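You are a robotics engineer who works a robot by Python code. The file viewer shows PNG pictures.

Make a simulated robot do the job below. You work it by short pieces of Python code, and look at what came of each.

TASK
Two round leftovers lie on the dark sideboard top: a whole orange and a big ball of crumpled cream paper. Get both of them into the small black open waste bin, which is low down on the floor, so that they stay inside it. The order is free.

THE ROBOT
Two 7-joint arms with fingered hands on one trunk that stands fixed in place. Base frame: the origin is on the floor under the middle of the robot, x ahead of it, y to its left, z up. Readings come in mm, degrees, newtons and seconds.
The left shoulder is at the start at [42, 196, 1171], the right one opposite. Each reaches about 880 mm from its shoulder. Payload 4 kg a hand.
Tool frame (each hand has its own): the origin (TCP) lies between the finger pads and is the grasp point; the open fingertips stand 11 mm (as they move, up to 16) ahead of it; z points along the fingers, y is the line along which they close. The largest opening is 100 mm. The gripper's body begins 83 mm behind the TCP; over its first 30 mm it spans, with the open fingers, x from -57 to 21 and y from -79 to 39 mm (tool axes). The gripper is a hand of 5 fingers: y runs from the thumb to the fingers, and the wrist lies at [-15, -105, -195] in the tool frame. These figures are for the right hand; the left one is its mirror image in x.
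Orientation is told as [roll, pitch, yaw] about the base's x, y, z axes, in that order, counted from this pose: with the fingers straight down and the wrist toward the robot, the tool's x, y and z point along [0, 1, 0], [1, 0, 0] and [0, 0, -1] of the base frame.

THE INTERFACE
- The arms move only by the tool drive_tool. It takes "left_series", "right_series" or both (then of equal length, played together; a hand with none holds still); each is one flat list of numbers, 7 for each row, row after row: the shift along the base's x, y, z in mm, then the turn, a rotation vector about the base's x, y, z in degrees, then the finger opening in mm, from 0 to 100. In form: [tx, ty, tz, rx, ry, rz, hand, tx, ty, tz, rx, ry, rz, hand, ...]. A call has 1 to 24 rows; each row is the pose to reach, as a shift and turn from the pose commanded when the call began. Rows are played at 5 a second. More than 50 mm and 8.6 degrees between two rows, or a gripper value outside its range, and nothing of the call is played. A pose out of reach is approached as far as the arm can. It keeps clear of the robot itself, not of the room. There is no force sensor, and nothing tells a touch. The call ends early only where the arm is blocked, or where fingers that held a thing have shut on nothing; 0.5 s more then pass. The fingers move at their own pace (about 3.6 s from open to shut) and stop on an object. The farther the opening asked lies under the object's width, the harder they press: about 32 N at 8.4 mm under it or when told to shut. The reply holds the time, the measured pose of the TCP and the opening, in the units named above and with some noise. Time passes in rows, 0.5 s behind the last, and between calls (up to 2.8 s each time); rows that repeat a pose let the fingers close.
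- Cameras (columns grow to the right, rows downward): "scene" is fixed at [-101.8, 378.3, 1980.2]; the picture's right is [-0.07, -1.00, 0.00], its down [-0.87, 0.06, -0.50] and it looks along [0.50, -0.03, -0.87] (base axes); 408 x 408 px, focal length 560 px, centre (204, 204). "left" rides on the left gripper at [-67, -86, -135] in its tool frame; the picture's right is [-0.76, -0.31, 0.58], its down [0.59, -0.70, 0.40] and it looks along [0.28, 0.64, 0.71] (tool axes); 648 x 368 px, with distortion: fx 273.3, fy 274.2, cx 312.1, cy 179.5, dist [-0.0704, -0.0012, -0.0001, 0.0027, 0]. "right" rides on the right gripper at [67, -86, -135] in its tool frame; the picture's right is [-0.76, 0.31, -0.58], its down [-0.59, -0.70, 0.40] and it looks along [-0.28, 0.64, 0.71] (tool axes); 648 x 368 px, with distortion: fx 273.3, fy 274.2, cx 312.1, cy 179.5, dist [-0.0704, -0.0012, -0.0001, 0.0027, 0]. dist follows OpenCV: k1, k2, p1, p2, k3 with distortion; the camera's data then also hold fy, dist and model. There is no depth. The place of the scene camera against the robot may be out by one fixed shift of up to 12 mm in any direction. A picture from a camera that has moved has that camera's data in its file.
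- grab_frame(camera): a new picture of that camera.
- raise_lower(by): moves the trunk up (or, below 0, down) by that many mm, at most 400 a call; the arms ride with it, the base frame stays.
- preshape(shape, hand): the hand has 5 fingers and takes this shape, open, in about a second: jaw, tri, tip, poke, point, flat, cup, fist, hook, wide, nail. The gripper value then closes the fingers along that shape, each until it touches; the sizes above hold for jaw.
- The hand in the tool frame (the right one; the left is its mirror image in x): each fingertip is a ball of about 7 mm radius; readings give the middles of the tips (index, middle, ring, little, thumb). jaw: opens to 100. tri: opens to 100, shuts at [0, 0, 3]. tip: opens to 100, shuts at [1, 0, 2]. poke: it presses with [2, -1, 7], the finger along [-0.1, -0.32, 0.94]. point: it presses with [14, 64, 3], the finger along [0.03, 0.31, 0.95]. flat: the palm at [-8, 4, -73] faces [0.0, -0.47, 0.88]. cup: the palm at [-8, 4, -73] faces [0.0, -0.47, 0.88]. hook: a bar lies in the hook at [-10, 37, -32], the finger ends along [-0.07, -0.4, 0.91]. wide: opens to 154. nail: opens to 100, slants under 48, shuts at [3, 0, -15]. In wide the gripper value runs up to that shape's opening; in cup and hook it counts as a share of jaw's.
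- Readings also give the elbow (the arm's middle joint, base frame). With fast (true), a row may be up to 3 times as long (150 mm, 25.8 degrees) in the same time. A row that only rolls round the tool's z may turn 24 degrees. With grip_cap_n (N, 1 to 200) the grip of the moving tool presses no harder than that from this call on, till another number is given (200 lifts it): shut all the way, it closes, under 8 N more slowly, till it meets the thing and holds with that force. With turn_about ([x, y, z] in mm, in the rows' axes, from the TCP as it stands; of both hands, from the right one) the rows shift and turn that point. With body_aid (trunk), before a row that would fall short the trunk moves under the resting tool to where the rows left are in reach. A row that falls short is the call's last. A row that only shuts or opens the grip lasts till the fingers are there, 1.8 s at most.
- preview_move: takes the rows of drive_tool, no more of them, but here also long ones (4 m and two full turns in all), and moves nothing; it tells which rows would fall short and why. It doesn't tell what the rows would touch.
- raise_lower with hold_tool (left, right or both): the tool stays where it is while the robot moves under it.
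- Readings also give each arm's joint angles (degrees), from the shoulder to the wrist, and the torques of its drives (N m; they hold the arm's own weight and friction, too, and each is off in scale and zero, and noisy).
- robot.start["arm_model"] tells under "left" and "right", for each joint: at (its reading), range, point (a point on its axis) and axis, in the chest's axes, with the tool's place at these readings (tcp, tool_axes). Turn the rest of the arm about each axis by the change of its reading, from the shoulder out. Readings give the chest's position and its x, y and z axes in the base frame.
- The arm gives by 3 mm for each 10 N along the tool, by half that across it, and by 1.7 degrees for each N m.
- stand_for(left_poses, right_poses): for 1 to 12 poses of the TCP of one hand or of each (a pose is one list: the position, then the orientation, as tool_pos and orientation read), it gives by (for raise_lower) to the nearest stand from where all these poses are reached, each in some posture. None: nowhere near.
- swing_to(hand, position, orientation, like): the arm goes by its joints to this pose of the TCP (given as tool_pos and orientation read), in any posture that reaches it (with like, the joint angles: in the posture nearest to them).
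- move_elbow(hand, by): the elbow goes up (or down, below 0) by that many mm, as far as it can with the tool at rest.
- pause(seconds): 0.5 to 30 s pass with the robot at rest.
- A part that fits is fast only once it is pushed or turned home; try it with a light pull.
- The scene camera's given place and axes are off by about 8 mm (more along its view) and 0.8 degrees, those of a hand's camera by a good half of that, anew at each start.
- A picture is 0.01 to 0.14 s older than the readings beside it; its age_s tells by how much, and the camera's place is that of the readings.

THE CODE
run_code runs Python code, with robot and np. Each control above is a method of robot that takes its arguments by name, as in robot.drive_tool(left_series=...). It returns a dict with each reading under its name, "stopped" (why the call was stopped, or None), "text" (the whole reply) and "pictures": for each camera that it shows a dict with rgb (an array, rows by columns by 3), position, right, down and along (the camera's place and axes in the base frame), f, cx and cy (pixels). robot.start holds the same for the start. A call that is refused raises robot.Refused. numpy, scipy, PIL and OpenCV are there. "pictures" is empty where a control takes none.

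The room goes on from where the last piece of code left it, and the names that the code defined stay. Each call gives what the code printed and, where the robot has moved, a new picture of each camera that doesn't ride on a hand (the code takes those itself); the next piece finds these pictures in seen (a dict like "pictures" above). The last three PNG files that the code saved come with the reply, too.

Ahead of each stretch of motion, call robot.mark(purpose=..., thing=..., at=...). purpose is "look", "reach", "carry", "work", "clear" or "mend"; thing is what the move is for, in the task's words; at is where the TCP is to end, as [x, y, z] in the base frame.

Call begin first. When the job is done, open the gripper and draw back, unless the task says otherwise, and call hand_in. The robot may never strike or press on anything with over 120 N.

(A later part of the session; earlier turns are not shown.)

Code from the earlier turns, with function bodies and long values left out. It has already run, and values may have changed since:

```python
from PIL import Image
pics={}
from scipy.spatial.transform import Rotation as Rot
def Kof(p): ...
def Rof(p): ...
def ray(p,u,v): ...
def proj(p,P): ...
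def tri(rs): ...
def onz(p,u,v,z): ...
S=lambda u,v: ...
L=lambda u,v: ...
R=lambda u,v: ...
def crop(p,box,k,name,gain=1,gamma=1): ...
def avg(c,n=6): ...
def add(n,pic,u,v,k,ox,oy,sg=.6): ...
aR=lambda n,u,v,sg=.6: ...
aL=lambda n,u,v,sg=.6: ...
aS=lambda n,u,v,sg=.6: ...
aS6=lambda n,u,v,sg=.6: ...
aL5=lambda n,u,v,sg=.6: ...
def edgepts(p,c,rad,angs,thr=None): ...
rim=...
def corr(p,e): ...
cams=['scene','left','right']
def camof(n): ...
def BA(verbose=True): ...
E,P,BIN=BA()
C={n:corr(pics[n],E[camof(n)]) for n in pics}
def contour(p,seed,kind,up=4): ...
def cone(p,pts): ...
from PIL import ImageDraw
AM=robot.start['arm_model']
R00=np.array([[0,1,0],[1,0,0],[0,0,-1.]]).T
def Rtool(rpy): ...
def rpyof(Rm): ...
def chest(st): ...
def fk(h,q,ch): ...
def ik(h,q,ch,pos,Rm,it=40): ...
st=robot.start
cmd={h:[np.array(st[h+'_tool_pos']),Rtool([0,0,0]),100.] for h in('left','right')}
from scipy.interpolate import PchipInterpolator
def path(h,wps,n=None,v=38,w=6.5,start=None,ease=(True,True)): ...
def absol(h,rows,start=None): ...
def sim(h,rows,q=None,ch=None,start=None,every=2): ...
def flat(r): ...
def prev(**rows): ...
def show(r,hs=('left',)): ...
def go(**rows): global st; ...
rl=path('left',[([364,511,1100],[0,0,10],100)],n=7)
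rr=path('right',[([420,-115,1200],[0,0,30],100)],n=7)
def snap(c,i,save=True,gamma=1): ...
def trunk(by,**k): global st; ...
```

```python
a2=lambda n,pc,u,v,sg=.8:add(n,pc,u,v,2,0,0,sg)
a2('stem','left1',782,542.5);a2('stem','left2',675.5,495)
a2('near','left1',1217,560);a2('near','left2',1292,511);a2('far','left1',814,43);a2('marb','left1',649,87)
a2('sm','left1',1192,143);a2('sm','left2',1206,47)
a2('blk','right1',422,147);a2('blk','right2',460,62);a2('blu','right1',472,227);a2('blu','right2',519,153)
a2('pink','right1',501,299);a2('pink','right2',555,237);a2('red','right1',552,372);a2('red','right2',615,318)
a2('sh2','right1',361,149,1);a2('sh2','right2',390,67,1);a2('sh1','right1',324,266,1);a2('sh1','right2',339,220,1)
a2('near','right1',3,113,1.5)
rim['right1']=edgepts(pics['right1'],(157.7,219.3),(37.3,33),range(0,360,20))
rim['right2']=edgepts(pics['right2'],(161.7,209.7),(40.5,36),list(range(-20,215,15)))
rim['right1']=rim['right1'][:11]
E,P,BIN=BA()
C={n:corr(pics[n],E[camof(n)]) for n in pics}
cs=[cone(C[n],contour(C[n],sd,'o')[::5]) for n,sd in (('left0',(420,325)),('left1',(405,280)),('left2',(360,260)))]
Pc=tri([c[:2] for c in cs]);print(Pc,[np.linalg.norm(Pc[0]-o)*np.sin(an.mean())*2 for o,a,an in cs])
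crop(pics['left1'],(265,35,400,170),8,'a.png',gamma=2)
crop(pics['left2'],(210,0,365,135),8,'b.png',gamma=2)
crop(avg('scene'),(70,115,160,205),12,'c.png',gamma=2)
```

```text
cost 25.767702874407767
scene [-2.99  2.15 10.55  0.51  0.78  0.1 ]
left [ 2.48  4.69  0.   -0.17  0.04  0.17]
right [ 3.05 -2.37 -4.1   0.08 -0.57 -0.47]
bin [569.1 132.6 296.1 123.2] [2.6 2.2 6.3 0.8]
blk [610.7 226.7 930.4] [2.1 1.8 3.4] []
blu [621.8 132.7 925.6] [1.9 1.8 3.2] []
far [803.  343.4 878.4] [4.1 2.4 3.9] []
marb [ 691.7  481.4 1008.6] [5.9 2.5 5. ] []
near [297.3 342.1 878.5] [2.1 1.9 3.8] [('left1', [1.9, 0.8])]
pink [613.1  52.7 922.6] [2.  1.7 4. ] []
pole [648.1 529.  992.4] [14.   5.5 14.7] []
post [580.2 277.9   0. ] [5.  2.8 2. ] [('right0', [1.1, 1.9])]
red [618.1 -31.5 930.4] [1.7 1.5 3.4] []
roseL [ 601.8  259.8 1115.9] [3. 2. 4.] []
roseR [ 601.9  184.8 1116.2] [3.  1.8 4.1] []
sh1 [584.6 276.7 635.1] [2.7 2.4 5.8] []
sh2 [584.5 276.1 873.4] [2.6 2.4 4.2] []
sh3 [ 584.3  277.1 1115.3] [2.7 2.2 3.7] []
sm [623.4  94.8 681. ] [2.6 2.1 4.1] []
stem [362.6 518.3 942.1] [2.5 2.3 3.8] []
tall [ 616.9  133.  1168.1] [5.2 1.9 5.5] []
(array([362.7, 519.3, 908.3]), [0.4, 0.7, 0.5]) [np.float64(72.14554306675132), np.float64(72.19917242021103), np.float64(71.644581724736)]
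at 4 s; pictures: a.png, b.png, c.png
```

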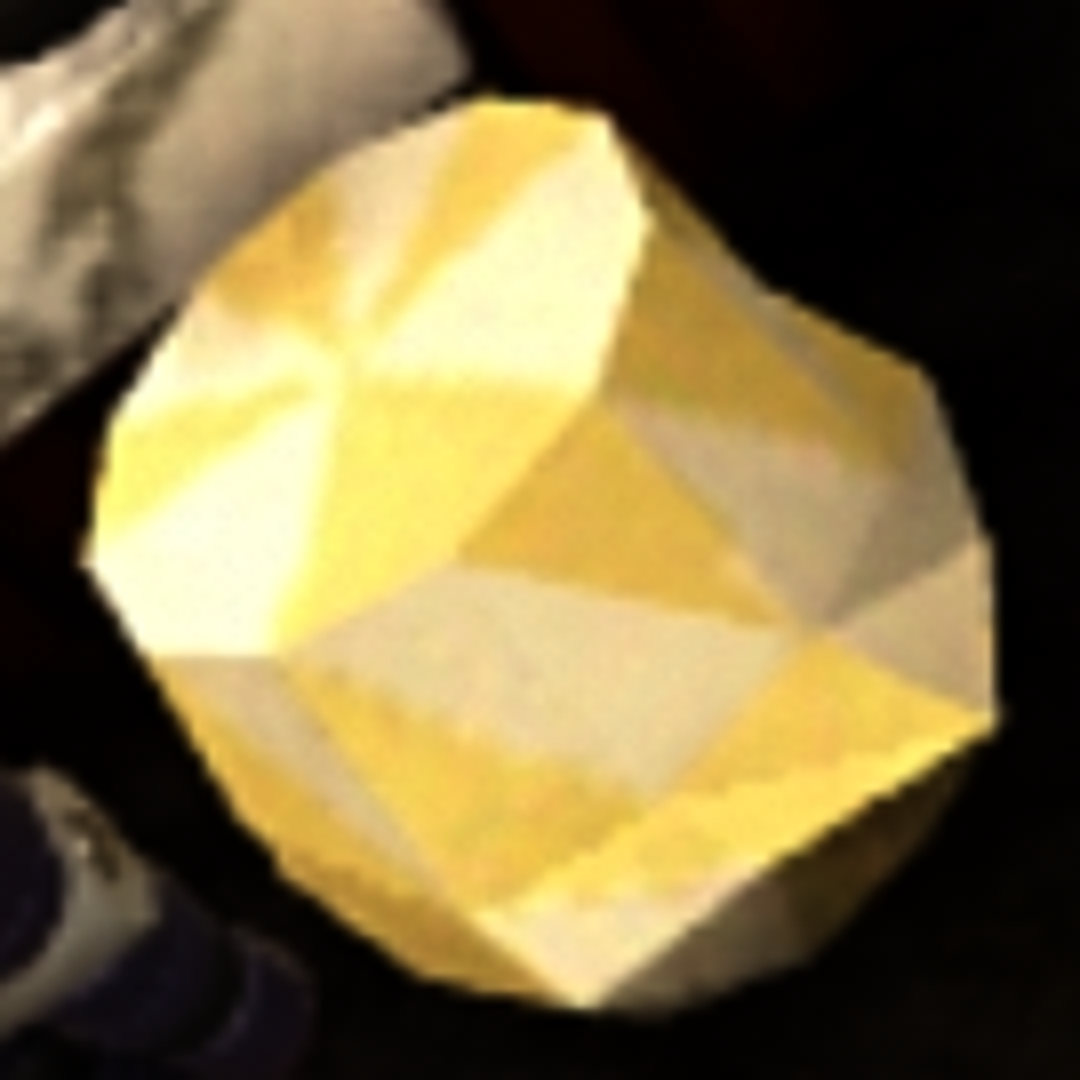

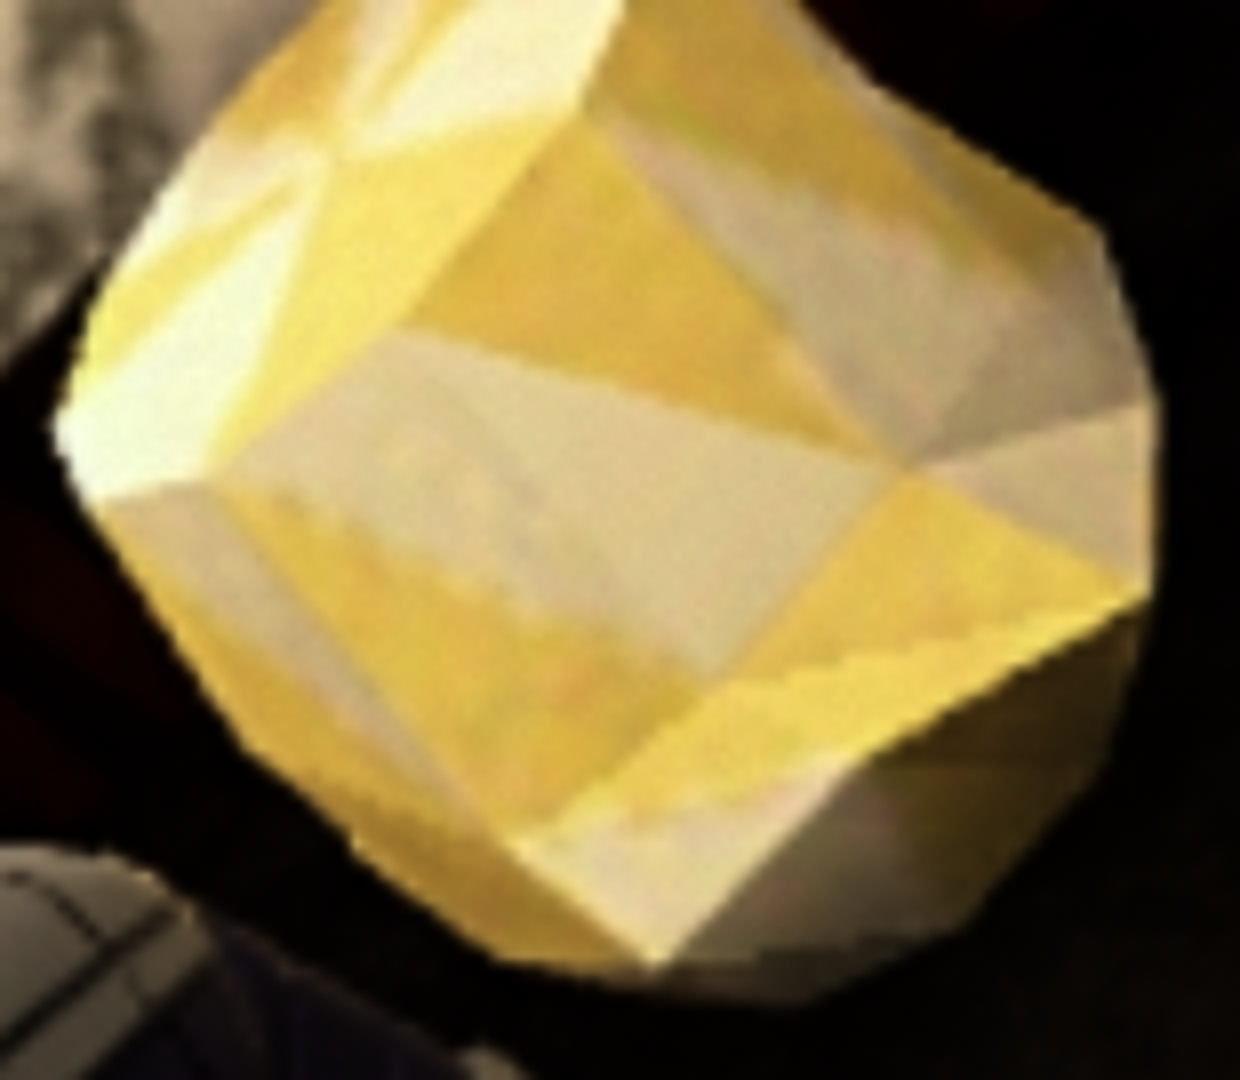

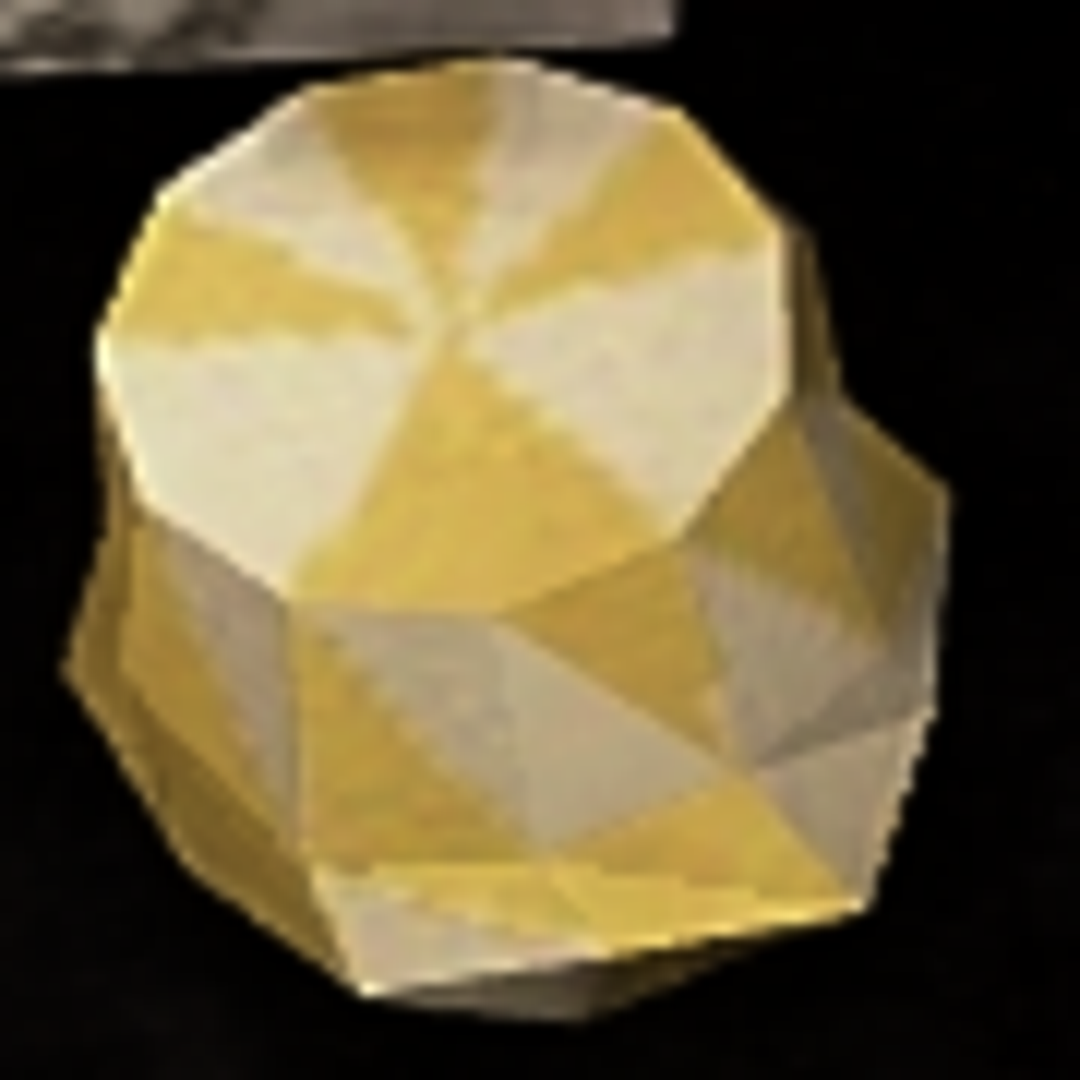

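```python
V={'pole':[(240,285),(345,355),(333,145),(450,322)],
't1':[(392,302),(598,392),(583,105),(683,540)],
't2':[(325,400),(452,563),(393,328),(497,617)],
't3':[(228,457),(273,657),(203,480),(290,598)],
't4':[(160,455),(150,657),(97,505),(140,503)],
't5':[(128,425),(85,565),(52,428),(97,350)],
't0':[(403,205),(650,215),None,(792,392)],
't-1':[(368,135),(608,118),None,(783,232)],
't-2':[(290,118),(480,98),None,(678,105)],
'm-1':[(452,195),(765,290),(875,88),(843,395)],
'm0':[(545,295),(895,480),(1025,300),(890,655)],
'm1':[(510,398),(812,635),(908,468),(745,770)],
'm2':[None,(643,805),(710,685),(545,860)],
'm3':[(335,560),(465,912),(495,843),(308,865)],
'm4':[None,(240,820),(245,750),(125,665)],
'b-1':[(533,212),(925,370),(1100,225),(950,490)],
'b0':[(585,305),(990,540),(1160,400),(935,712)],
'b1':[(615,422),(1000,725),(1152,595),(868,908)],
'b2':[None,(775,860),(850,765),(605,958)],
'b3':[(410,607),(585,1008),(655,970),(365,997)],
'b4':[(300,588),(420,980),(495,965),(185,865)],
'b5':[(198,522),(280,875),(355,850),(62,665)],
'f2':[None,(810,960),(965,930),(590,1022)]}
fr=[('left0',5,260,100),('left1',8,265,35),('left2',8,210,0),('scene0',12,70,115)]
VB={}
for n,l in V.items():
    t=tri([ray(C[f[0]],q[0]/f[1]+f[2]-.5,q[1]/f[1]+f[3]-.5) for q,f in zip(l,fr) if q]);VB[n]=t[0];print(n,t)
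zt=np.mean([VB[k][2] for k in VB if k[0]=='t'])
for n,q in (('t6',(162,190)),('t7',(305,88)),('t8',(500,55))):
    VB[n]=onz(C['scene0'],q[0]/12+69.5,q[1]/12+114.5,zt);print(n,VB[n])
rl=path('left',[([364,513,902],[0,0,10],100)],n=5);sim('left',rl);prev(left=rl)
```

```text
pole (array([ 623.9,  520.2, 1016.3]), [1.0, 1.3, 1.4, 0.6])
t1 (array([ 577.2,  480.6, 1014.1]), [1.0, 1.1, 0.8, 1.1])
t2 (array([ 562.8,  512.7, 1014.4]), [1.2, 0.7, 0.3, 0.8])
t3 (array([ 569.1,  548.1, 1014.1]), [0.7, 0.7, 0.5, 0.7])
t4 (array([ 591.4,  572.9, 1012.3]), [1.7, 1.3, 1.5, 1.5])
t5 (array([ 616.6,  580.1, 1016.3]), [7.9, 3.3, 1.9, 4.4])
t0 (array([ 602.9,  461.7, 1018.2]), [0.2, 0.5, 0.7])
t-1 (array([ 642.8,  462. , 1012.4]), [1.3, 0.6, 0.7])
t-2 (array([ 670.9,  480.7, 1014.9]), [1.3, 1.0, 0.5])
m-1 (array([645.6, 456.1, 960.9]), [2.0, 1.2, 0.8, 1.5])
m0 (array([600.7, 451.4, 941.9]), [2.2, 2.3, 0.6, 2.0])
m1 (array([571.8, 476.6, 948.6]), [0.5, 1.0, 1.1, 0.7])
m2 (array([551.9, 513.1, 953.2]), [2.6, 1.3, 1.4])
m3 (array([557.8, 555.1, 949.6]), [2.4, 0.6, 0.5, 2.2])
m4 (array([584.9, 584. , 973.6]), [1.7, 1.0, 0.7])
b-1 (array([659.2, 439.7, 910.9]), [2.5, 1.0, 1.2, 1.9])
b0 (array([612.5, 444.5, 905.7]), [3.2, 1.2, 0.5, 2.5])
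b1 (array([564.6, 458. , 910.8]), [1.1, 1.1, 0.2, 0.9])
b2 (array([542.9, 502.7, 933.8]), [1.5, 0.3, 1.2])
b3 (array([545.1, 548.2, 922.4]), [0.6, 1.0, 0.4, 1.1])
b4 (array([580. , 583.8, 916.5]), [2.5, 0.4, 1.0, 1.9])
b5 (array([621.6, 606.5, 926.4]), [6.1, 1.6, 2.1, 3.8])
f2 (array([562.3, 513.8, 879. ]), [2.0, 0.9, 1.1])
t6 [ 657.6  572.3 1014.6]
t7 [ 678.9  547.6 1014.6]
t8 [ 684.2  512.8 1014.6]
0 [363. 511. 980.] [ 0.  0. 10.] q [   9.   60.   53.  120.   68. -113.   11.] err 0 elb [ 85. 504. 908.] wr [ 258.  507. 1175.]
2 [364. 512. 930.] [ 0.  0. 10.] q [   5.   53.   54.  122.   63. -109.    6.] err 0 elb [ 71. 482. 869.] wr [ 258.  509. 1126.]
4 [364. 513. 902.] [ 0.  0. 10.] q [   3.   49.   53.  123.   60. -107.    4.] err 0 elb [ 62. 469. 850.] wr [ 258.  509. 1097.]
every row is in reach
left fingertips at the last pose, as now bent (base frame): [[420.0, 517.0, 903.0], [419.0, 534.0, 899.0], [417.0, 551.0, 903.0], [409.0, 565.0, 924.0], [307.0, 503.0, 899.0]]
at 4 s; pictures: scene
```

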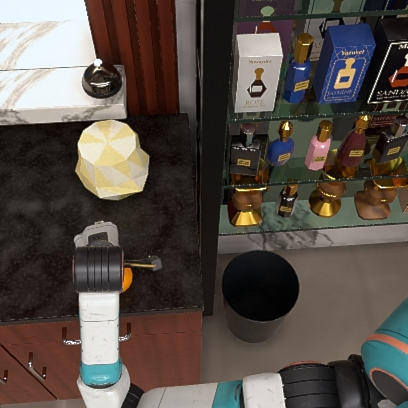

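```python
def go(cap=None,**rows):
    global st
    kw={h+'_series':flat(r) for h,r in rows.items()}
    if cap: kw['grip_cap_n']=cap
    st=robot.drive_tool(**kw)
    for h,r in rows.items(): cmd[h]=absol(h,r)[-1]
    show(st,rows.keys())
    if st['stopped']: print(st['text'])
rl=path('left',[([363.8,513,902],[0,0,10],96)],n=5)
rl[:4,6]=100
cl=np.repeat(rl[-1:],1,0);cl[:,6]=55
go(cap=20,left=np.vstack([rl,cl]))
snap('left',3);
```

```text
t 7.7 stopped None chest [47.1, -1.1, 1061.1] [0.9876, -0.0002, -0.1571] [-259.0, 488.0]
left {'tool_pos': [364.8, 512.9, 902.8], 'orientation': [-0.1, -0.1, 10.0], 'finger_gap': 54.9, 'shape': 'jaw', 'fingertips': [[-6.1, 35.5, 3.9], [11.5, 32.7, 3.7], [26.0, 28.8, 1.0], [43.0, 29.9, -11.9], [0.0, -38.0, 2.8]], 'joint angles': [-8.4, 53.3, 57.1, 123.2, 65.2, -98.9, 8.3], 'joint torques': [4.4, 17.39, 8.39, 1.66, -0.23, 1.16, 0.1], 'elbow': [25.2, 487.5, 878.9]}
at 8 s; pictures: scene, left3.png
```

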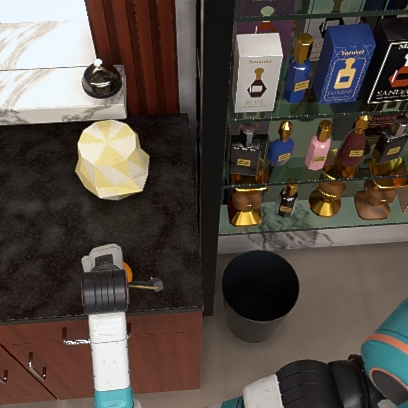

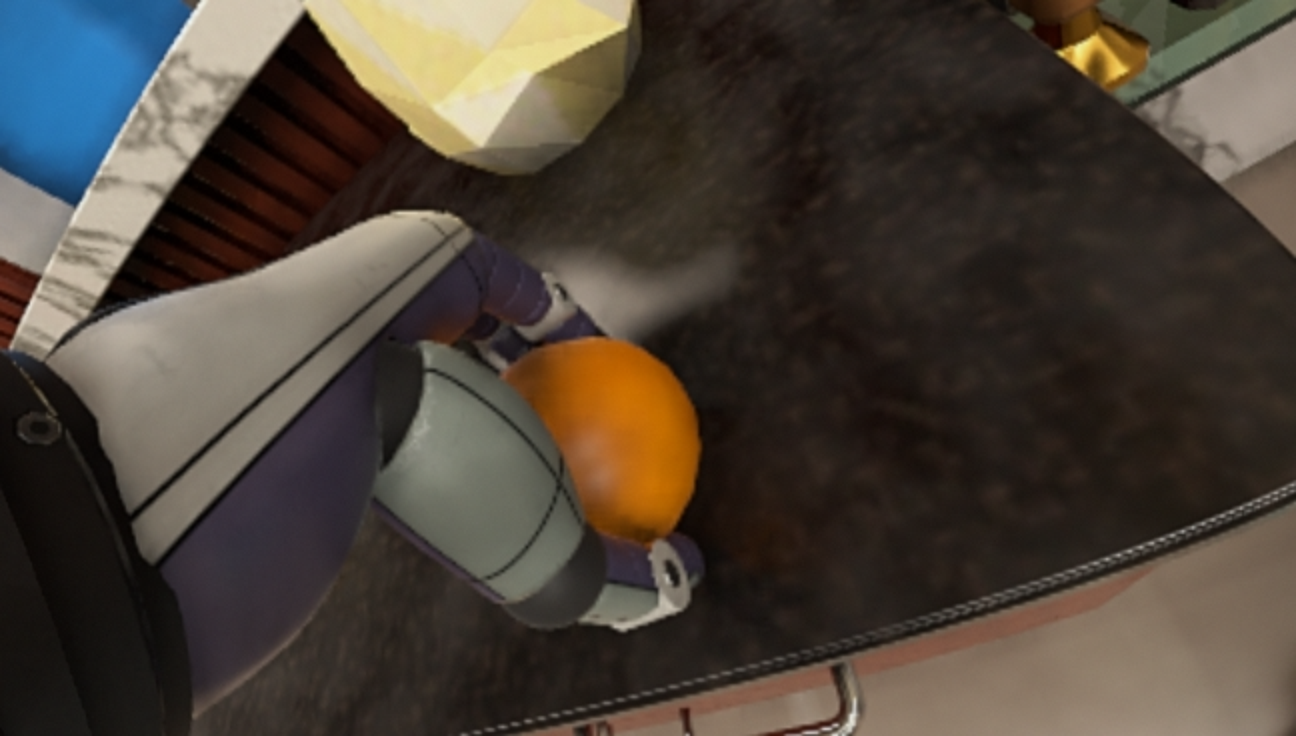

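```python
def totool(Pw,h='left'): return Rtool(st[h+'_orientation']).T@(np.array(Pw)-st[h+'_tool_pos'])
def orange_in_hand(n):
    c=contour(C[n],(320,215),'o'); c=c[((c[:,0]>335)&(c[:,1]<255))|((c[:,0]>280)&(c[:,1]<185))]
    o,a,an=cone(C[n],c[::3]); Pw=o+a*35.5/np.sin(an.mean()); print(Pw.round(1),totool(Pw).round(1),np.degrees(an.std()))
orange_in_hand('left3')
crop(pics['left3'],(220,120,380,330),5,'a.png',gamma=.7)
rl=path('left',[([368,508,950],[0,0,10],40),([450,340,965],[0,-10,0],40),([475,200,940],[0,-15,-10],40),([460,140,800],[0,-10,-10],40),([455,125,600],[0,0,-10],40)])
print(len(rl));q,e=sim('left',rl);prev(left=rl)
```

```text
[370.9 525.6 898.9] [11.4  8.2  3.8] 0.1252994408760149
22
0 [364. 513. 918.] [ 0.  0. 10.] q [  -7.   56.   58.  122.   67. -100.    9.] err 0 elb [ 33. 493. 888.] wr [ 258.  509. 1113.]
2 [375. 498. 955.] [-0. -0. 10.] q [  -4.   61.   56.  122.   70. -102.   14.] err 0 elb [ 50. 508. 916.] wr [ 267.  495. 1149.]
4 [411. 434. 962.] [-0. -5.  6.] q [ -2.  66.  47. 129.  70. -95.  24.] err 0 elb [ 65. 517. 937.] wr [ 289.  437. 1148.]
6 [446. 353. 965.] [-0. -9.  1.] q [  2.  76.  32. 135.  68. -81.  38.] err 0 elb [ 84. 532. 990.] wr [ 310.  366. 1140.]
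8 [464. 277. 960.] [ -0. -13.  -5.] q [  2.  97.  19. 140.  64. -60.  57.] err 0 elb [ 101.  534. 1107.] wr [ 321.  304. 1127.]
10 [475. 207. 943.] [ -0. -15. -10.] q [-14. 116.  26. 141.  52. -48.  79.] err 4 elb [ 155.  498. 1196.] wr [ 333.  249. 1106.]
12 [470. 168. 898.] [  0. -14. -10.] q [-27. 127.  30. 141.  39. -48.  98.] err 12 elb [ 217.  459. 1221.] wr [ 342.  211. 1066.]
14 [461. 143. 819.] [  0. -11. -10.] q [-44. 136.  31. 141.  23. -55. 114.] err 6 elb [ 286.  424. 1191.] wr [334. 182. 990.]
16 [458. 134. 747.] [ -0.  -8. -10.] q [-58. 139.  32. 137.  15. -60. 119.] err 0 elb [ 326.  405. 1142.] wr [332. 171. 927.]
18 [456. 127. 675.] [ -0.  -4. -10.] q [-62. 144.  27. 131.  10. -53. 125.] err 22 elb [ 345.  387. 1123.] wr [346. 183. 880.]
20 [455. 125. 611.] [ -0.  -1. -10.] q [-62. 144.  22. 126.   7. -43. 127.] err 64 elb [ 344.  389. 1122.] wr [359. 209. 860.]
21 [455. 125. 600.] [  0.   0. -10.] q [-62. 144.  22. 125.   7. -42. 128.] err 72 elb [ 343.  390. 1122.] wr [361. 213. 858.]
left hand would fall short: row 13, 14, 19, 20, 21, 22 (row 13: joint 4 at its end (1 is at the shoulder); short by 24.0 mm and 0.0 degrees; another posture of the arm reaches the last pose; with body_aid the robot looks for a place from which the rows are in reach)
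left fingertips at the last pose, as now bent (base frame): [[490.0, 113.0, 597.0], [490.0, 130.0, 597.0], [489.0, 147.0, 600.0], [493.0, 162.0, 613.0], [418.0, 132.0, 598.0]]
at 8 s; pictures: scene, a.png
```

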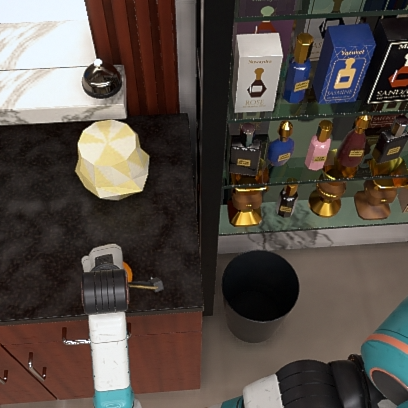

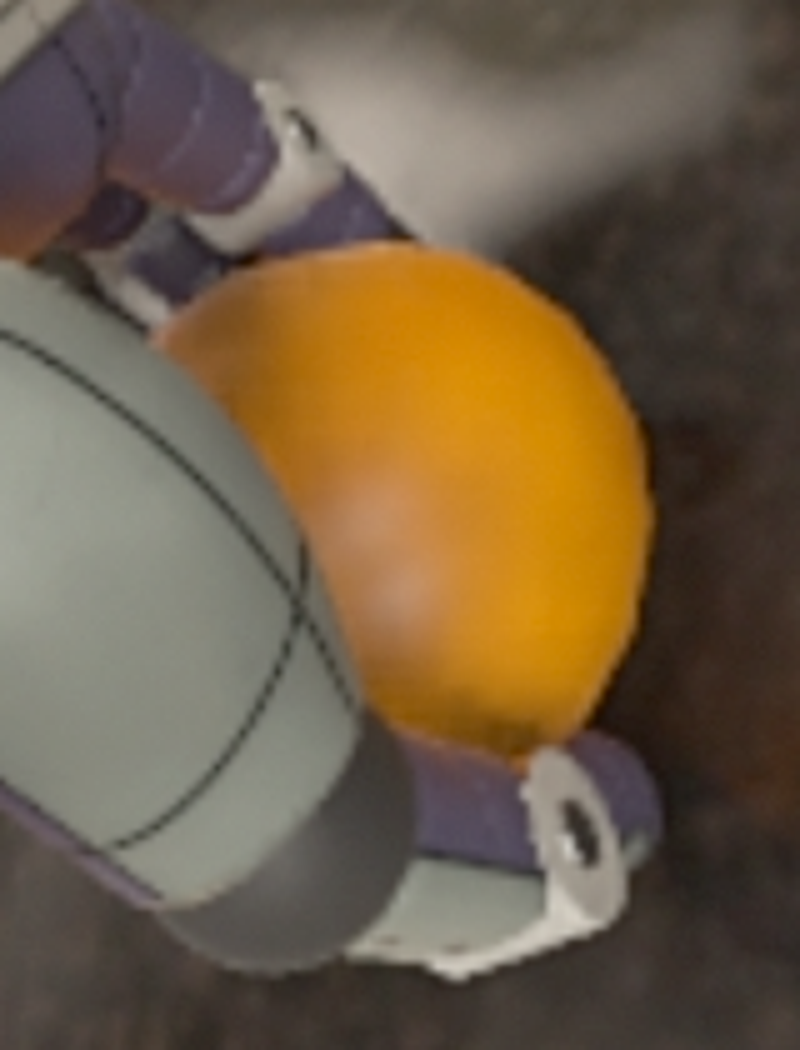

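```python
def circ(p,c,r,n=60):
    a=np.array(c)-p['position'];D=np.linalg.norm(a);a/=D;u=np.cross(a,[1,0.1,0]);u/=np.linalg.norm(u);v=np.cross(a,u);t=np.linspace(0,2*np.pi,n)
    return proj(p,p['position']+a*np.sqrt(D*D-r*r)+r*(np.outer(np.cos(t),u)+np.outer(np.sin(t),v)))
def toworld(Pt,h='left'): return np.array(Pt)@Rtool(st[h+'_orientation']).T+st[h+'_tool_pos']
def overlay(p,box,k,lines,name,gamma=.8):
    crop(p,box,k,name,gamma=gamma);im=Image.open(name);d=ImageDraw.Draw(im)
    for l,col in lines: d.line([tuple(x) for x in (l+.5-box[:2])*k],fill=col,width=1)
    im.save(name)
p=snap('left',3,False)
overlay(p,(220,120,380,330),5,[(circ(p,[362.7,519.3,908.3],36),'cyan')]+[(circ(p,t,7),'lime') for t in toworld(st['left_fingertips'])],'a.png')
p=C['left2']
overlay(p,(220,120,420,360),5,[(circ(p,[362.7,519.3,908.3],36),'cyan')]+[(circ(p,t,7),'lime') for t in np.array(robot.start['left_fingertips'])@Rtool([0.1,0.4,10]).T+[362.6, 510.4, 989.7]],'b.png')
```

```text
at 8 s; pictures: a.png, b.png
```

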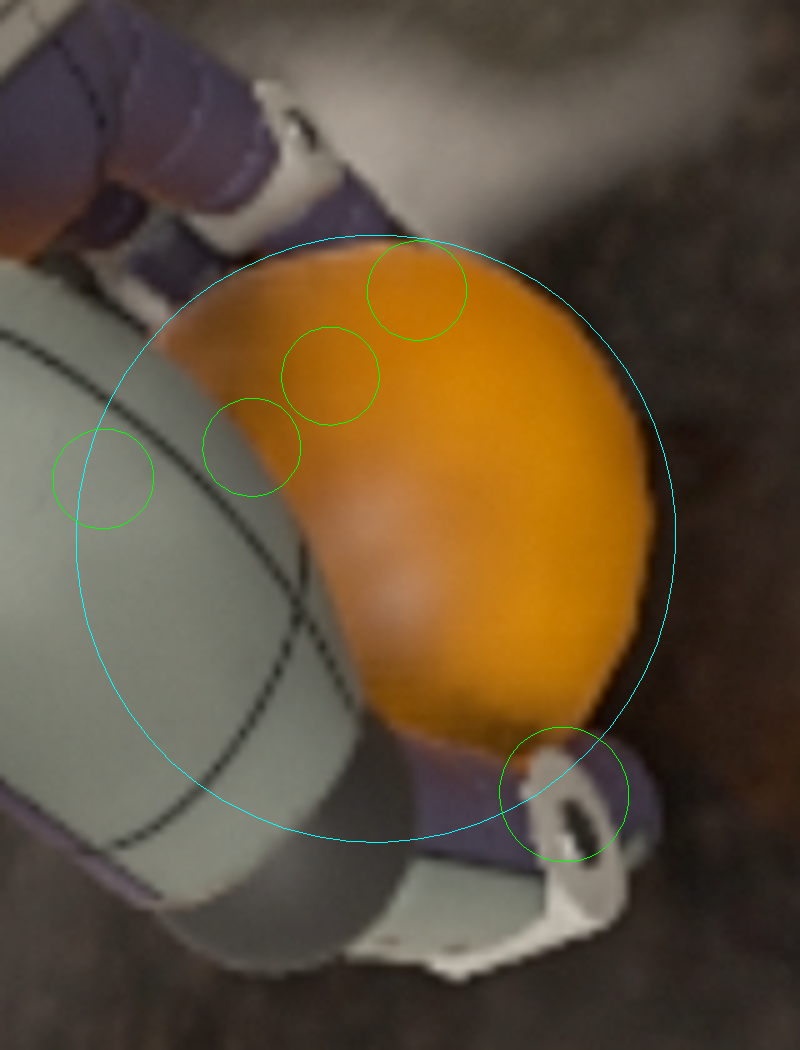

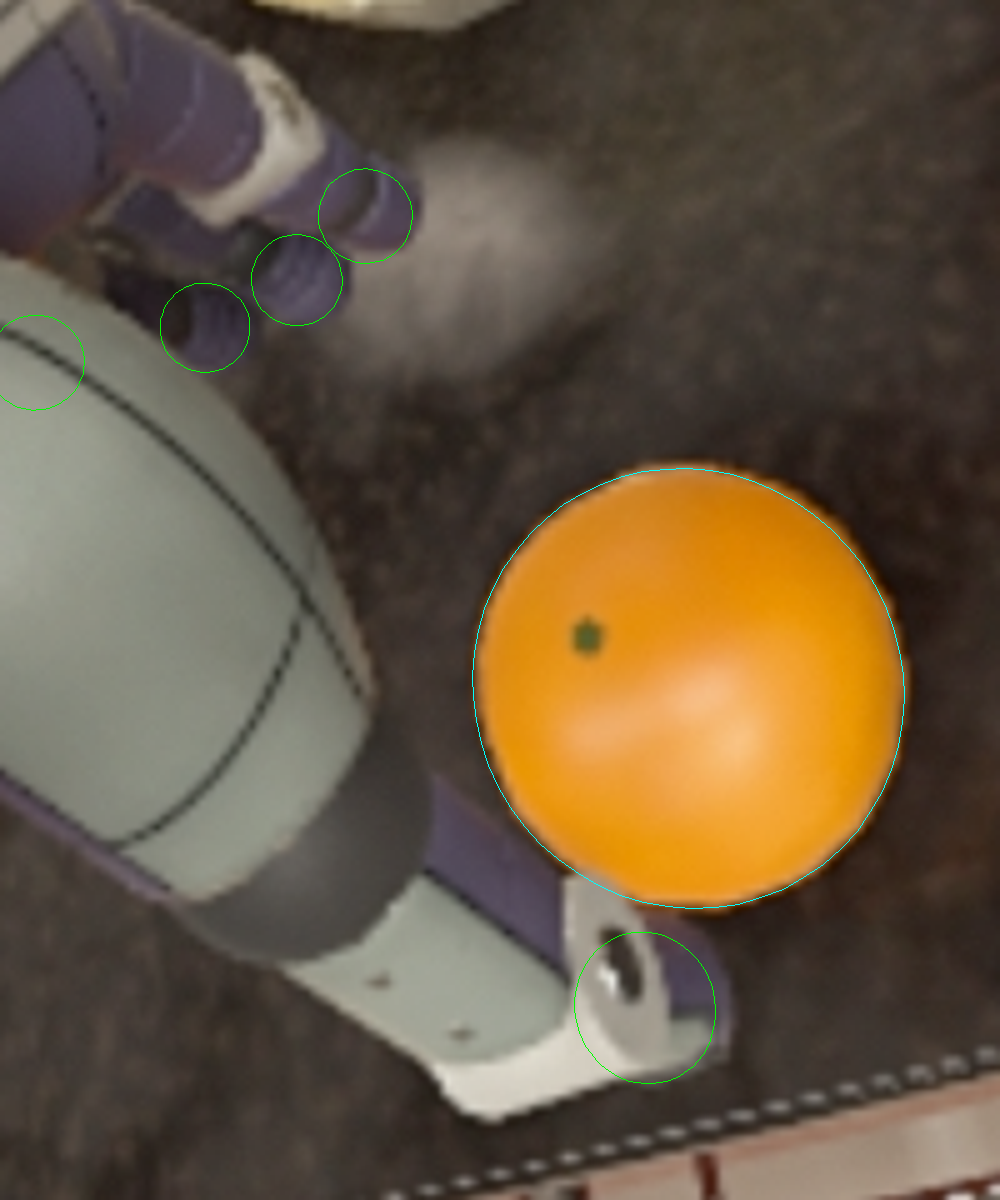

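```python
_M={}
for h in AM:
    m=AM[h];a=np.array(m['axis']);a/=np.linalg.norm(a,axis=1)[:,None]
    K=np.array([[[0,-v[2],v[1]],[v[2],0,-v[0]],[-v[1],v[0],0]] for v in a])
    u,_,vt=np.linalg.svd(np.array(m['tool_axes']).T)
    _M[h]=(np.array(m['point']),a,K,K@K,np.array(m['at']),np.array(m['tcp']),u@vt,np.array(m['range']))
I3=np.eye(3)
def fk(h,q,ch):
    Pn,A,K,K2,at,tcp,TA,_=_M[h];th=np.radians(q-at)
    Rs=I3+np.sin(th)[:,None,None]*K+(1-np.cos(th))[:,None,None]*K2
    Rm=ch[1];t=ch[0];pts=np.empty((7,3));ax=np.empty((7,3))
    for i in range(7):
        pts[i]=Rm@Pn[i]+t;ax[i]=Rm@A[i];Rm=Rm@Rs[i];t=pts[i]-Rm@Pn[i]
    return Rm@tcp+t,Rm@TA,pts,ax
def ik(h,q,ch,pos,Rm,it=8):
    q=np.array(q,float);rg=_M[h][7]
    for _ in range(it):
        p,Rc,pts,ax=fk(h,q,ch);D=Rm@Rc.T
        e=np.array([*((pos-p)/300),(D[2,1]-D[1,2])/2,(D[0,2]-D[2,0])/2,(D[1,0]-D[0,1])/2])
        if e@e<2e-5:break
        d=p-pts;J=np.vstack([(ax[:,[1,2,0]]*d[:,[2,0,1]]-ax[:,[2,0,1]]*d[:,[1,2,0]]).T/300,ax.T])
        dq=np.degrees(J.T@np.linalg.solve(J@J.T+1e-3*np.eye(6),e)); dq*=min(1,6/max(np.abs(dq).max(),1e-9))
        q=np.clip(q+dq,rg[:,0]+1,rg[:,1]-1)
    return q,np.linalg.norm(e[:3])*300,pts
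def chest_at(z):
    k=(1170.6-z)/109.4; return np.array([23.5+23.3*k,-1,z]),Rot.from_euler('y',4.33+4.7*k,degrees=True).as_matrix()
BOX={'side':([297,342,0],[803,1500,878]),'handle':([258,470,740],[300,1000,820]),'rack':([583,-900,625],[900,335,2000]),'post':([580,276,0],[640,338,2000]),'ledge':([688,478,1008],[1000,1500,1068]),'bell':([690,478,1068],[785,570,1135]),'wall':([800,-900,0],[1000,1500,2000])}
BL=np.array([b[0] for b in BOX.values()],float);BH=np.array([b[1] for b in BOX.values()],float);BN=list(BOX)
HAND=np.array([[-67,-86,-135,25],[15,-72,-151,42],[15,-35,-110,45],[0,15,-75,25],[38,15,-75,25],[0,45,-35,15],[43,45,-35,15],[0,57,3,11],[28,57,0,11],[0,-58,3,12],[0,-55,-50,22]],float)
def spheres(p,Rm,pts,load=None):
    t=np.linspace(0,1,6)[1:-1,None]
    Hs=HAND if load is None else np.vstack([HAND,load])
    c=np.vstack([pts[1]+t*(pts[3]-pts[1]),pts[3],pts[4],pts[4]+t*(pts[5]-pts[4]),pts[5],Hs[:,:3]@Rm.T+p])
    return c,np.r_[[58]*4,66,52,[44]*4,52,Hs[:,3]]
def clear(p,Rm,pts,load=None):
    c,r=spheres(p,Rm,pts,load)
    dd=np.maximum(BL[None]-c[:,None],c[:,None]-BH[None])
    d=np.linalg.norm(np.maximum(dd,0),axis=2)+np.minimum(dd.max(2),0)-r[:,None]
    i,j=np.unravel_index(d.argmin(),d.shape);return d[i,j],int(i),BN[j],d
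def sim(h,rows,q=None,ch=None,start=None,every=2,load=None):
    q=np.array(st[h+'_joint angles']) if q is None else q; ch=ch or chest(st)
    A=absol(h,rows,start);out=[]
    for i,(p,Rm,g) in enumerate(A):
        q,e,pts=ik(h,q,ch,p,Rm);c=clear(p,Rm,pts,load);out.append((q,e,pts,c))
        if every and (i%every==0 or i==len(A)-1): print(i,p.round(),rpyof(Rm).round(),'q',q.round(),'e',round(e),'elb',pts[3].round(),'clr',round(c[0]),c[1:3])
    return q,A[-1],out
def simtrunk(q,z0,by,e,load=None):
    for k in np.linspace(0,1,6)[1:]:
        p=e[0]+[0,0,by*k];q,er,pts=ik('left',q,chest_at(z0+by*k),p,e[1]);c=clear(p,e[1],pts,load)
    print('trunk',p.round(),q.round(),'elb',pts[3].round(),round(c[0]),c[1:3]);return q,[p,e[1],e[2]]
for W in ([([372,505,950],[0,0,8],45),([450,330,955],[0,5,-20],45),([470,200,900],[0,8,-35],45),([440,165,760],[0,10,-35],45),([400,160,560],[0,10,-25],45)],
          [([372,505,950],[0,0,8],45),([470,350,955],[0,0,0],45),([490,235,910],[0,0,-10],45),([460,205,760],[0,0,-10],45),([400,190,560],[0,0,-10],45)]):
    rl=path('left',W);print(len(rl));q,e,_=sim('left',rl)
    q,e=simtrunk(q,1061,-120,e)
    r2=path('left',[([520,135,385],[0,0,-15],45),([567,128,300],[0,0,-10],45)],start=e);sim('left',r2,q,chest_at(941),e);prev(left=rl)
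```

```text
22
0 [365. 512. 918.] [ 0.  0. 10.] q [  -7.   56.   57.  122.   67. -100.    9.] e 0 elb [ 34. 493. 889.] clr 25 (20, 'side')
2 [380. 493. 952.] [0. 0. 6.] q [  -4.   62.   55.  121.   72. -101.   12.] e 1 elb [ 52. 510. 919.] clr 59 (20, 'side')
4 [414. 428. 954.] [ 0.  2. -5.] q [ -1.  71.  43. 123.  79. -93.  15.] e 0 elb [ 73. 526. 963.] clr 60 (18, 'side')
6 [445. 347. 955.] [  0.   5. -18.] q [  1.  91.  26. 123.  91. -73.  17.] e 0 elb [  96.  538. 1074.] clr 59 (18, 'side')
8 [461. 273. 944.] [ -0.   6. -28.] q [-11. 110.  27. 124. 100. -54.  17.] e 1 elb [ 138.  512. 1174.] clr 41 (17, 'post')
10 [470. 207. 908.] [ -0.   8. -35.] q [-23. 123.  31. 125. 100. -42.  21.] e 0 elb [ 196.  474. 1214.] clr 33 (17, 'rack')
12 [462. 180. 853.] [  0.   9. -35.] q [-31. 130.  29. 128.  87. -34.  34.] e 0 elb [ 235.  450. 1218.] clr 40 (17, 'rack')
14 [443. 166. 775.] [  0.  10. -35.] q [-45. 132.  30. 130.  62. -32.  55.] e 0 elb [ 275.  440. 1180.] clr 59 (17, 'rack')
16 [429. 163. 704.] [  0.  10. -34.] q [-61. 130.  35. 128.  43. -36.  67.] e 0 elb [ 296.  445. 1117.] clr 65 (8, 'side')
18 [414. 161. 632.] [  0.  10. -30.] q [-65. 137.  31. 124.  22. -36.  90.] e 53 elb [ 322.  421. 1105.] clr 48 (8, 'side')
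20 [402. 160. 571.] [  0.  10. -26.] q [-65. 145.  25. 121.   6. -40. 112.] e 118 elb [ 349.  384. 1111.] clr 52 (8, 'side')
21 [400. 160. 560.] [ -0.  10. -25.] q [-65. 146.  22. 119.   2. -40. 120.] e 123 elb [ 354.  377. 1111.] clr 45 (8, 'side')
trunk [400. 160. 440.] [-65. 146.  20. 122.  -1. -44. 123.] elb [382. 378. 963.] -43 (5, 'side')
0 [413. 157. 438.] [  0.   9. -24.] q [-65. 146.  21. 120.  -1. -44. 124.] e 84 elb [382. 378. 963.] clr -43 (5, 'side')
2 [470. 145. 419.] [  0.   3. -19.] q [-65. 146.  25. 112.  -4. -45. 130.] e 133 elb [383. 376. 964.] clr -44 (5, 'side')
4 [520. 135. 385.] [  0.   0. -15.] q [-65. 146.  27. 104.  -5. -45. 136.] e 203 elb [383. 375. 965.] clr -49 (5, 'side')
6 [555. 129. 334.] [ -0.  -0. -11.] q [-65. 146.  28.  96.  -5. -45. 142.] e 290 elb [384. 375. 965.] clr -47 (5, 'side')
8 [567. 128. 300.] [  0.   0. -10.] q [-65. 146.  27.  92.  -7. -47. 146.] e 342 elb [384. 375. 965.] clr -46 (5, 'side')
every row is in reach
left fingertips at the last pose, as now bent (base frame): [[430.0, 140.0, 551.0], [434.0, 156.0, 551.0], [438.0, 172.0, 555.0], [447.0, 186.0, 568.0], [366.0, 176.0, 564.0]]
22
0 [365. 512. 918.] [0. 0. 9.] q [  -7.   56.   57.  122.   67. -100.    9.] e 0 elb [ 34. 493. 888.] clr 25 (20, 'side')
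2 [381. 495. 952.] [0. 0. 7.] q [  -4.   62.   55.  121.   71. -101.   13.] e 1 elb [ 52. 510. 919.] clr 59 (20, 'side')
4 [425. 436. 954.] [0. 0. 4.] q [ -1.  71.  41. 124.  73. -92.  24.] e 0 elb [ 73. 526. 965.] clr 61 (20, 'side')
6 [466. 362. 955.] [0. 0. 1.] q [  1.  91.  25. 125.  78. -73.  39.] e 0 elb [  97.  538. 1075.] clr 51 (18, 'post')
8 [483. 288. 942.] [ 0.  0. -5.] q [-11. 110.  26. 128.  80. -55.  49.] e 1 elb [ 135.  514. 1169.] clr 27 (19, 'post')
10 [490. 233. 907.] [  0.   0. -10.] q [-22. 119.  29. 130.  73. -47.  61.] e 0 elb [ 182.  487. 1200.] clr 21 (19, 'rack')
12 [480. 216. 844.] [  0.   0. -10.] q [-33. 121.  30. 134.  55. -45.  76.] e 0 elb [ 213.  481. 1181.] clr 31 (19, 'rack')
14 [462. 206. 766.] [  0.   0. -10.] q [-50. 122.  32. 134.  34. -47.  90.] e 0 elb [ 245.  479. 1136.] clr 49 (19, 'rack')
16 [444. 198. 697.] [  0.   0. -10.] q [-65. 124.  35. 132.  18. -50. 100.] e 2 elb [ 271.  470. 1091.] clr 35 (8, 'side')
18 [423. 192. 629.] [  0.   0. -10.] q [-65. 137.  23. 128.   1. -52. 124.] e 58 elb [ 321.  423. 1102.] clr 28 (8, 'side')
20 [404. 190. 570.] [  0.   0. -10.] q [-65. 146.  16. 124.  -9. -58. 141.] e 125 elb [ 353.  380. 1110.] clr 30 (8, 'side')
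21 [400. 190. 560.] [  0.   0. -10.] q [-65. 146.  15. 123. -10. -59. 144.] e 138 elb [ 352.  380. 1110.] clr 24 (8, 'side')
trunk [400. 190. 440.] [-65. 146.  14. 125. -12. -63. 144.] elb [381. 381. 962.] -51 (5, 'side')
0 [412. 183. 438.] [  0.   0. -11.] q [-65. 146.  16. 124. -11. -61. 143.] e 104 elb [381. 380. 962.] clr -50 (5, 'side')
2 [468. 155. 421.] [  0.   0. -14.] q [-65. 146.  22. 114.  -7. -52. 139.] e 134 elb [382. 378. 963.] clr -48 (5, 'side')
4 [517. 136. 387.] [  0.   0. -15.] q [-65. 146.  26. 104.  -5. -46. 138.] e 197 elb [383. 376. 964.] clr -51 (5, 'side')
6 [554. 129. 335.] [  0.   0. -13.] q [-65. 146.  27.  96.  -6. -45. 142.] e 287 elb [384. 375. 965.] clr -48 (5, 'side')
8 [567. 128. 300.] [  0.   0. -10.] q [-65. 146.  27.  92.  -7. -47. 146.] e 342 elb [384. 375. 965.] clr -46 (5, 'side')
every row is in reach
left fingertips at the last pose, as now bent (base frame): [[435.0, 178.0, 557.0], [435.0, 195.0, 557.0], [434.0, 212.0, 560.0], [438.0, 227.0, 573.0], [363.0, 197.0, 558.0]]
at 8 s; pictures: scene
```

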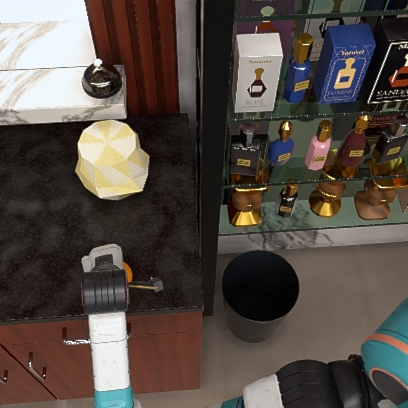

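```python
import time,os
print(os.cpu_count())
def cma(f,x0,sd,it=40,n=24,seed=0,tmax=25):
    rng=np.random.default_rng(seed);m=np.array(x0,float);sd=np.array(sd,float);D=len(m);Cv=np.eye(D);best=(f(m),m.copy());mu=n//3;w=np.log(mu+.5)-np.log(np.arange(1,mu+1));w/=w.sum();t0=time.time()
    for g in range(it):
        Z=rng.standard_normal((n,D))@np.linalg.cholesky(Cv+1e-9*np.eye(D)).T;F=np.array([f(m+z*sd) for z in Z]);o=F.argsort()[:mu]
        if F[o[0]]<best[0]:best=(F[o[0]],m+Z[o[0]]*sd)
        m=m+sd*(w@Z[o]);Cv=.85*Cv+.15*(Z[o].T*w)@Z[o]
        if time.time()-t0>tmax:break
    return best
RG=_M['left'][7]
def limpen(q): 
    mg=np.minimum(q-RG[:,0],RG[:,1]-q); return (np.maximum(0,np.array([15,28,15,10,15,10,15])-mg)**2).sum()
ch=chest(st)
r0=path('left',[([380,490,975],[0,-5,8],45)]);qL,eL,_=sim('left',r0,every=5)
def swingcost(q1,q0=qL,ch=ch,load=None,want=50,vb=False):
    c=0
    for k in np.linspace(0,1,16):
        q=q0+(q1-q0)*k;p,Rm,pts,_=fk('left',q,ch);cl=clear(p,Rm,pts,load);c+=max(0,want-cl[0])**2
        if vb:print(p.round(),rpyof(Rm).round(),q.round(),pts[3].round(),round(cl[0]),cl[1:3])
    c+=limpen(q1)*5+max(0,q1[1]-30)**2+max(0,p[1]-200)**2+max(0,60-p[1])**2+max(0,pts[5][1]-220)**2+.02*np.sum((q1-q0)**2)
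    return c
b=cma(swingcost,[30,15,0,125,0,-100,0],[15]*7,it=80,tmax=10);print(b);swingcost(b[1],vb=True)
```

```text
2
0 [366. 510. 910.] [-0. -1. 10.] q [ -8.  54.  57. 123.  66. -99.   9.] e 0 elb [ 30. 489. 882.] clr 17 (20, 'side')
4 [380. 490. 975.] [ 0. -5.  8.] q [  -3.   61.   58.  124.   71. -101.   14.] e 0 elb [ 54. 508. 916.] clr 77 (20, 'side')
(np.float64(2258.3504047877836), array([  8.76158273,  41.0637716 ,  -6.08651994, 151.38916869,
       118.98306995,  -9.76861514,  54.56783848]))
[380. 490. 975.] [ 0. -5.  8.] [  -3.   61.   58.  124.   71. -101.   14.] [ 54. 508. 916.] 77 (20, 'side')
[400. 452. 965.] [-5. -8.  4.] [ -2.  60.  53. 126.  74. -94.  17.] [ 56. 504. 907.] 65 (20, 'side')
[415. 411. 958.] [-11. -10.   1.] [ -1.  59.  49. 128.  78. -88.  20.] [ 58. 500. 899.] 55 (20, 'side')
[426. 368. 954.] [-18. -12.  -2.] [ -0.  57.  45. 130.  81. -82.  22.] [ 60. 495. 890.] 49 (20, 'side')
[431. 325. 954.] [-25. -15.  -4.] [  0.  56.  41. 131.  84. -76.  25.] [ 63. 490. 881.] 48 (20, 'side')
[432. 282. 958.] [-33. -17.  -5.] [  1.  55.  36. 133.  87. -70.  28.] [ 66. 485. 873.] 71 (20, 'side')
[428. 241. 965.] [-41. -18.  -6.] [  2.  53.  32. 135.  90. -64.  30.] [ 68. 480. 864.] 81 (19, 'post')
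[421. 202. 976.] [-50. -19.  -7.] [  3.  52.  28. 137.  93. -58.  33.] [ 71. 474. 856.] 76 (7, 'side')
[410. 168. 991.] [-60. -19.  -7.] [  3.  51.  24. 139.  97. -52.  36.] [ 74. 468. 848.] 66 (7, 'side')
[ 398.  138. 1008.] [-69. -19.  -7.] [  4.  49.  19. 140. 100. -46.  38.] [ 77. 461. 840.] 58 (7, 'side')
[ 384.  114. 1028.] [-79. -18.  -8.] [  5.  48.  15. 142. 103. -40.  41.] [ 80. 455. 832.] 51 (7, 'side')
[ 370.   95. 1049.] [-89. -17.  -8.] [  6.  46.  11. 144. 106. -34.  44.] [ 83. 448. 825.] 46 (8, 'side')
[ 357.   82. 1070.] [-99. -15.  -8.] [  6.  45.   7. 146. 109. -28.  46.] [ 86. 441. 818.] 42 (8, 'side')
[ 345.   74. 1090.] [-109.  -12.  -10.] [  7.  44.   2. 148. 113. -22.  49.] [ 89. 433. 811.] 42 (7, 'side')
[ 335.   70. 1109.] [-119.   -9.  -11.] [  8.  42.  -2. 150. 116. -16.  52.] [ 92. 426. 804.] 44 (7, 'side')
[ 328.   70. 1126.] [-128.   -6.  -14.] [  9.  41.  -6. 151. 119. -10.  55.] [ 96. 418. 797.] 50 (7, 'side')
at 8 s; pictures: none, as the robot has not moved
```

```python
def bodyclear(c,r,ch):
    # rough trunk: a box round the column under the chest, and the idle right hand
    lo=np.array([-200,-130,0]);hi=np.array([ch[0][0]+100,130,ch[0][2]+80])
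    dd=np.maximum(lo-c,c-hi);d=np.linalg.norm(np.maximum(dd,0),axis=1)+np.minimum(dd.max(1),0)-r
    dz=ch[0][2]-1061
    RH=np.array([[420,-115,1110+dz],[312,-100,1227+dz],[370,-150,1220+dz]]);RR=np.array([75,30,60])
    d2=(np.linalg.norm(c[:,None]-RH[None],axis=2)-RR-r[:,None])
    return min(d[3:].min(),d2.min())
def cartcost(x,q0,e0,ch,load=None,want=50,vb=False,n=18,g=45):
    W=[(w[:3],w[3:],g) for w in np.reshape(x,(-1,6))]
    rows=path('left',W,n=n,start=e0,ease=(False,False));c=0;q=q0
    for p,Rm,_ in absol('left',rows,e0):
        q1,e,pts=ik('left',q,ch,p,Rm,5);cl=clear(p,Rm,pts,load);bc=bodyclear(*spheres(p,Rm,pts,load),ch)
        c+=max(0,want-cl[0])**2+max(0,40-bc)**2+limpen(q1)+3*e*e+.15*np.sum((q1-q)**2)+max(0,q1[1]-72)**2;q=q1
        if vb:print(p.round(),rpyof(Rm).round(),q.round(),pts[3].round(),round(cl[0]),cl[1:3],round(bc))
    c+=.004*np.sum(np.diff(rows[:,:3],axis=0)**2)+.3*np.sum(np.diff(rows[:,3:6],axis=0)**2)
    c+=3*max(0,q[1]-25)**2+max(0,p[1]-200)**2+max(0,p[2]-620)**2+max(0,pts[5][1]-220)**2
    return c
x0=[400,300,955,-15,0,-20, 380,100,880,-30,10,-30, 300,80,600,-20,15,-20]
b1=cma(lambda x:cartcost(x,qL,eL,ch),x0,[30,30,25,12,12,15]*3,it=200,n=30,tmax=40);print(b1[0],b1[1].round().reshape(-1,6));cartcost(b1[1],qL,eL,ch,vb=True)
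```

```text
1688.1661830339647 [[387. 301. 950. -26.  -5. -34.]
 [357. 175. 824. -24.  -4. -30.]
 [319.  -4. 587. -34.   0. -21.]]
[383. 464. 974.] [-6. -3. -2.] [  -0.   62.   55.  120.   82. -100.   10.] [ 61. 510. 919.] 78 (20, 'side') 259
[385. 437. 973.] [-12.  -3. -11.] [  1.  63.  52. 117.  91. -99.   6.] [ 67. 511. 922.] 77 (20, 'side') 260
[386. 410. 970.] [-17.  -3. -19.] [  3.  64.  47. 115.  98. -97.   4.] [ 73. 513. 925.] 74 (20, 'side') 261
[387. 383. 966.] [-21.  -3. -25.] [  5.  64.  42. 115. 104. -95.   2.] [ 79. 513. 927.] 70 (20, 'side') 262
[387. 355. 962.] [-24.  -4. -30.] [  6.  65.  38. 115. 108. -93.   1.] [ 84. 513. 928.] 65 (20, 'side') 262
[387. 326. 956.] [-26.  -5. -33.] [  7.  65.  33. 118. 110. -89.   2.] [ 88. 513. 928.] 59 (20, 'side') 261
[387. 298. 949.] [-26.  -5. -34.] [  8.  65.  30. 121. 109. -86.   4.] [ 90. 513. 928.] 53 (20, 'side') 247
[383. 268. 931.] [-26.  -5. -33.] [  7.  64.  27. 127. 106. -82.   8.] [ 88. 509. 919.] 51 (20, 'side') 219
[375. 237. 899.] [-25.  -4. -33.] [  3.  61.  24. 133.  99. -78.  11.] [ 79. 502. 903.] 62 (21, 'side') 188
[366. 206. 862.] [-25.  -4. -32.] [  0.  59.  19. 138.  90. -74.  14.] [ 69. 493. 886.] 53 (13, 'side') 156
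[357. 177. 826.] [-24.  -4. -31.] [ -1.  56.  11. 142.  80. -70.  17.] [ 62. 483. 870.] 49 (8, 'side') 129
[351. 149. 794.] [-24.  -3. -29.] [ -1.  53.   3. 143.  70. -68.  21.] [ 59. 470. 850.] 31 (8, 'side') 109
[345. 122. 761.] [-25.  -3. -28.] [ -2.  48.  -5. 143.  61. -66.  22.] [ 54. 449. 826.] 28 (9, 'side') 94
[339.  95. 728.] [-26.  -3. -27.] [ -3.  43. -12. 141.  52. -65.  23.] [ 44. 425. 803.] 46 (8, 'side') 85
[334.  69. 693.] [-28.  -2. -26.] [ -4.  38. -18. 138.  45. -63.  22.] [ 33. 399. 783.] 68 (8, 'side') 81
[329.  44. 659.] [-30.  -1. -24.] [ -5.  33. -22. 133.  40. -59.  22.] [ 20. 374. 768.] 91 (8, 'side') 78
[324.  20. 623.] [-32.  -1. -23.] [ -7.  29. -25. 128.  37. -55.  20.] [ 10. 350. 756.] 112 (8, 'side') 60
[319.  -4. 587.] [-34.   0. -21.] [ -7.  25. -28. 121.  35. -50.  19.] [  3. 327. 746.] 132 (8, 'side') 39
at 8 s; pictures: none, as the robot has not moved
```

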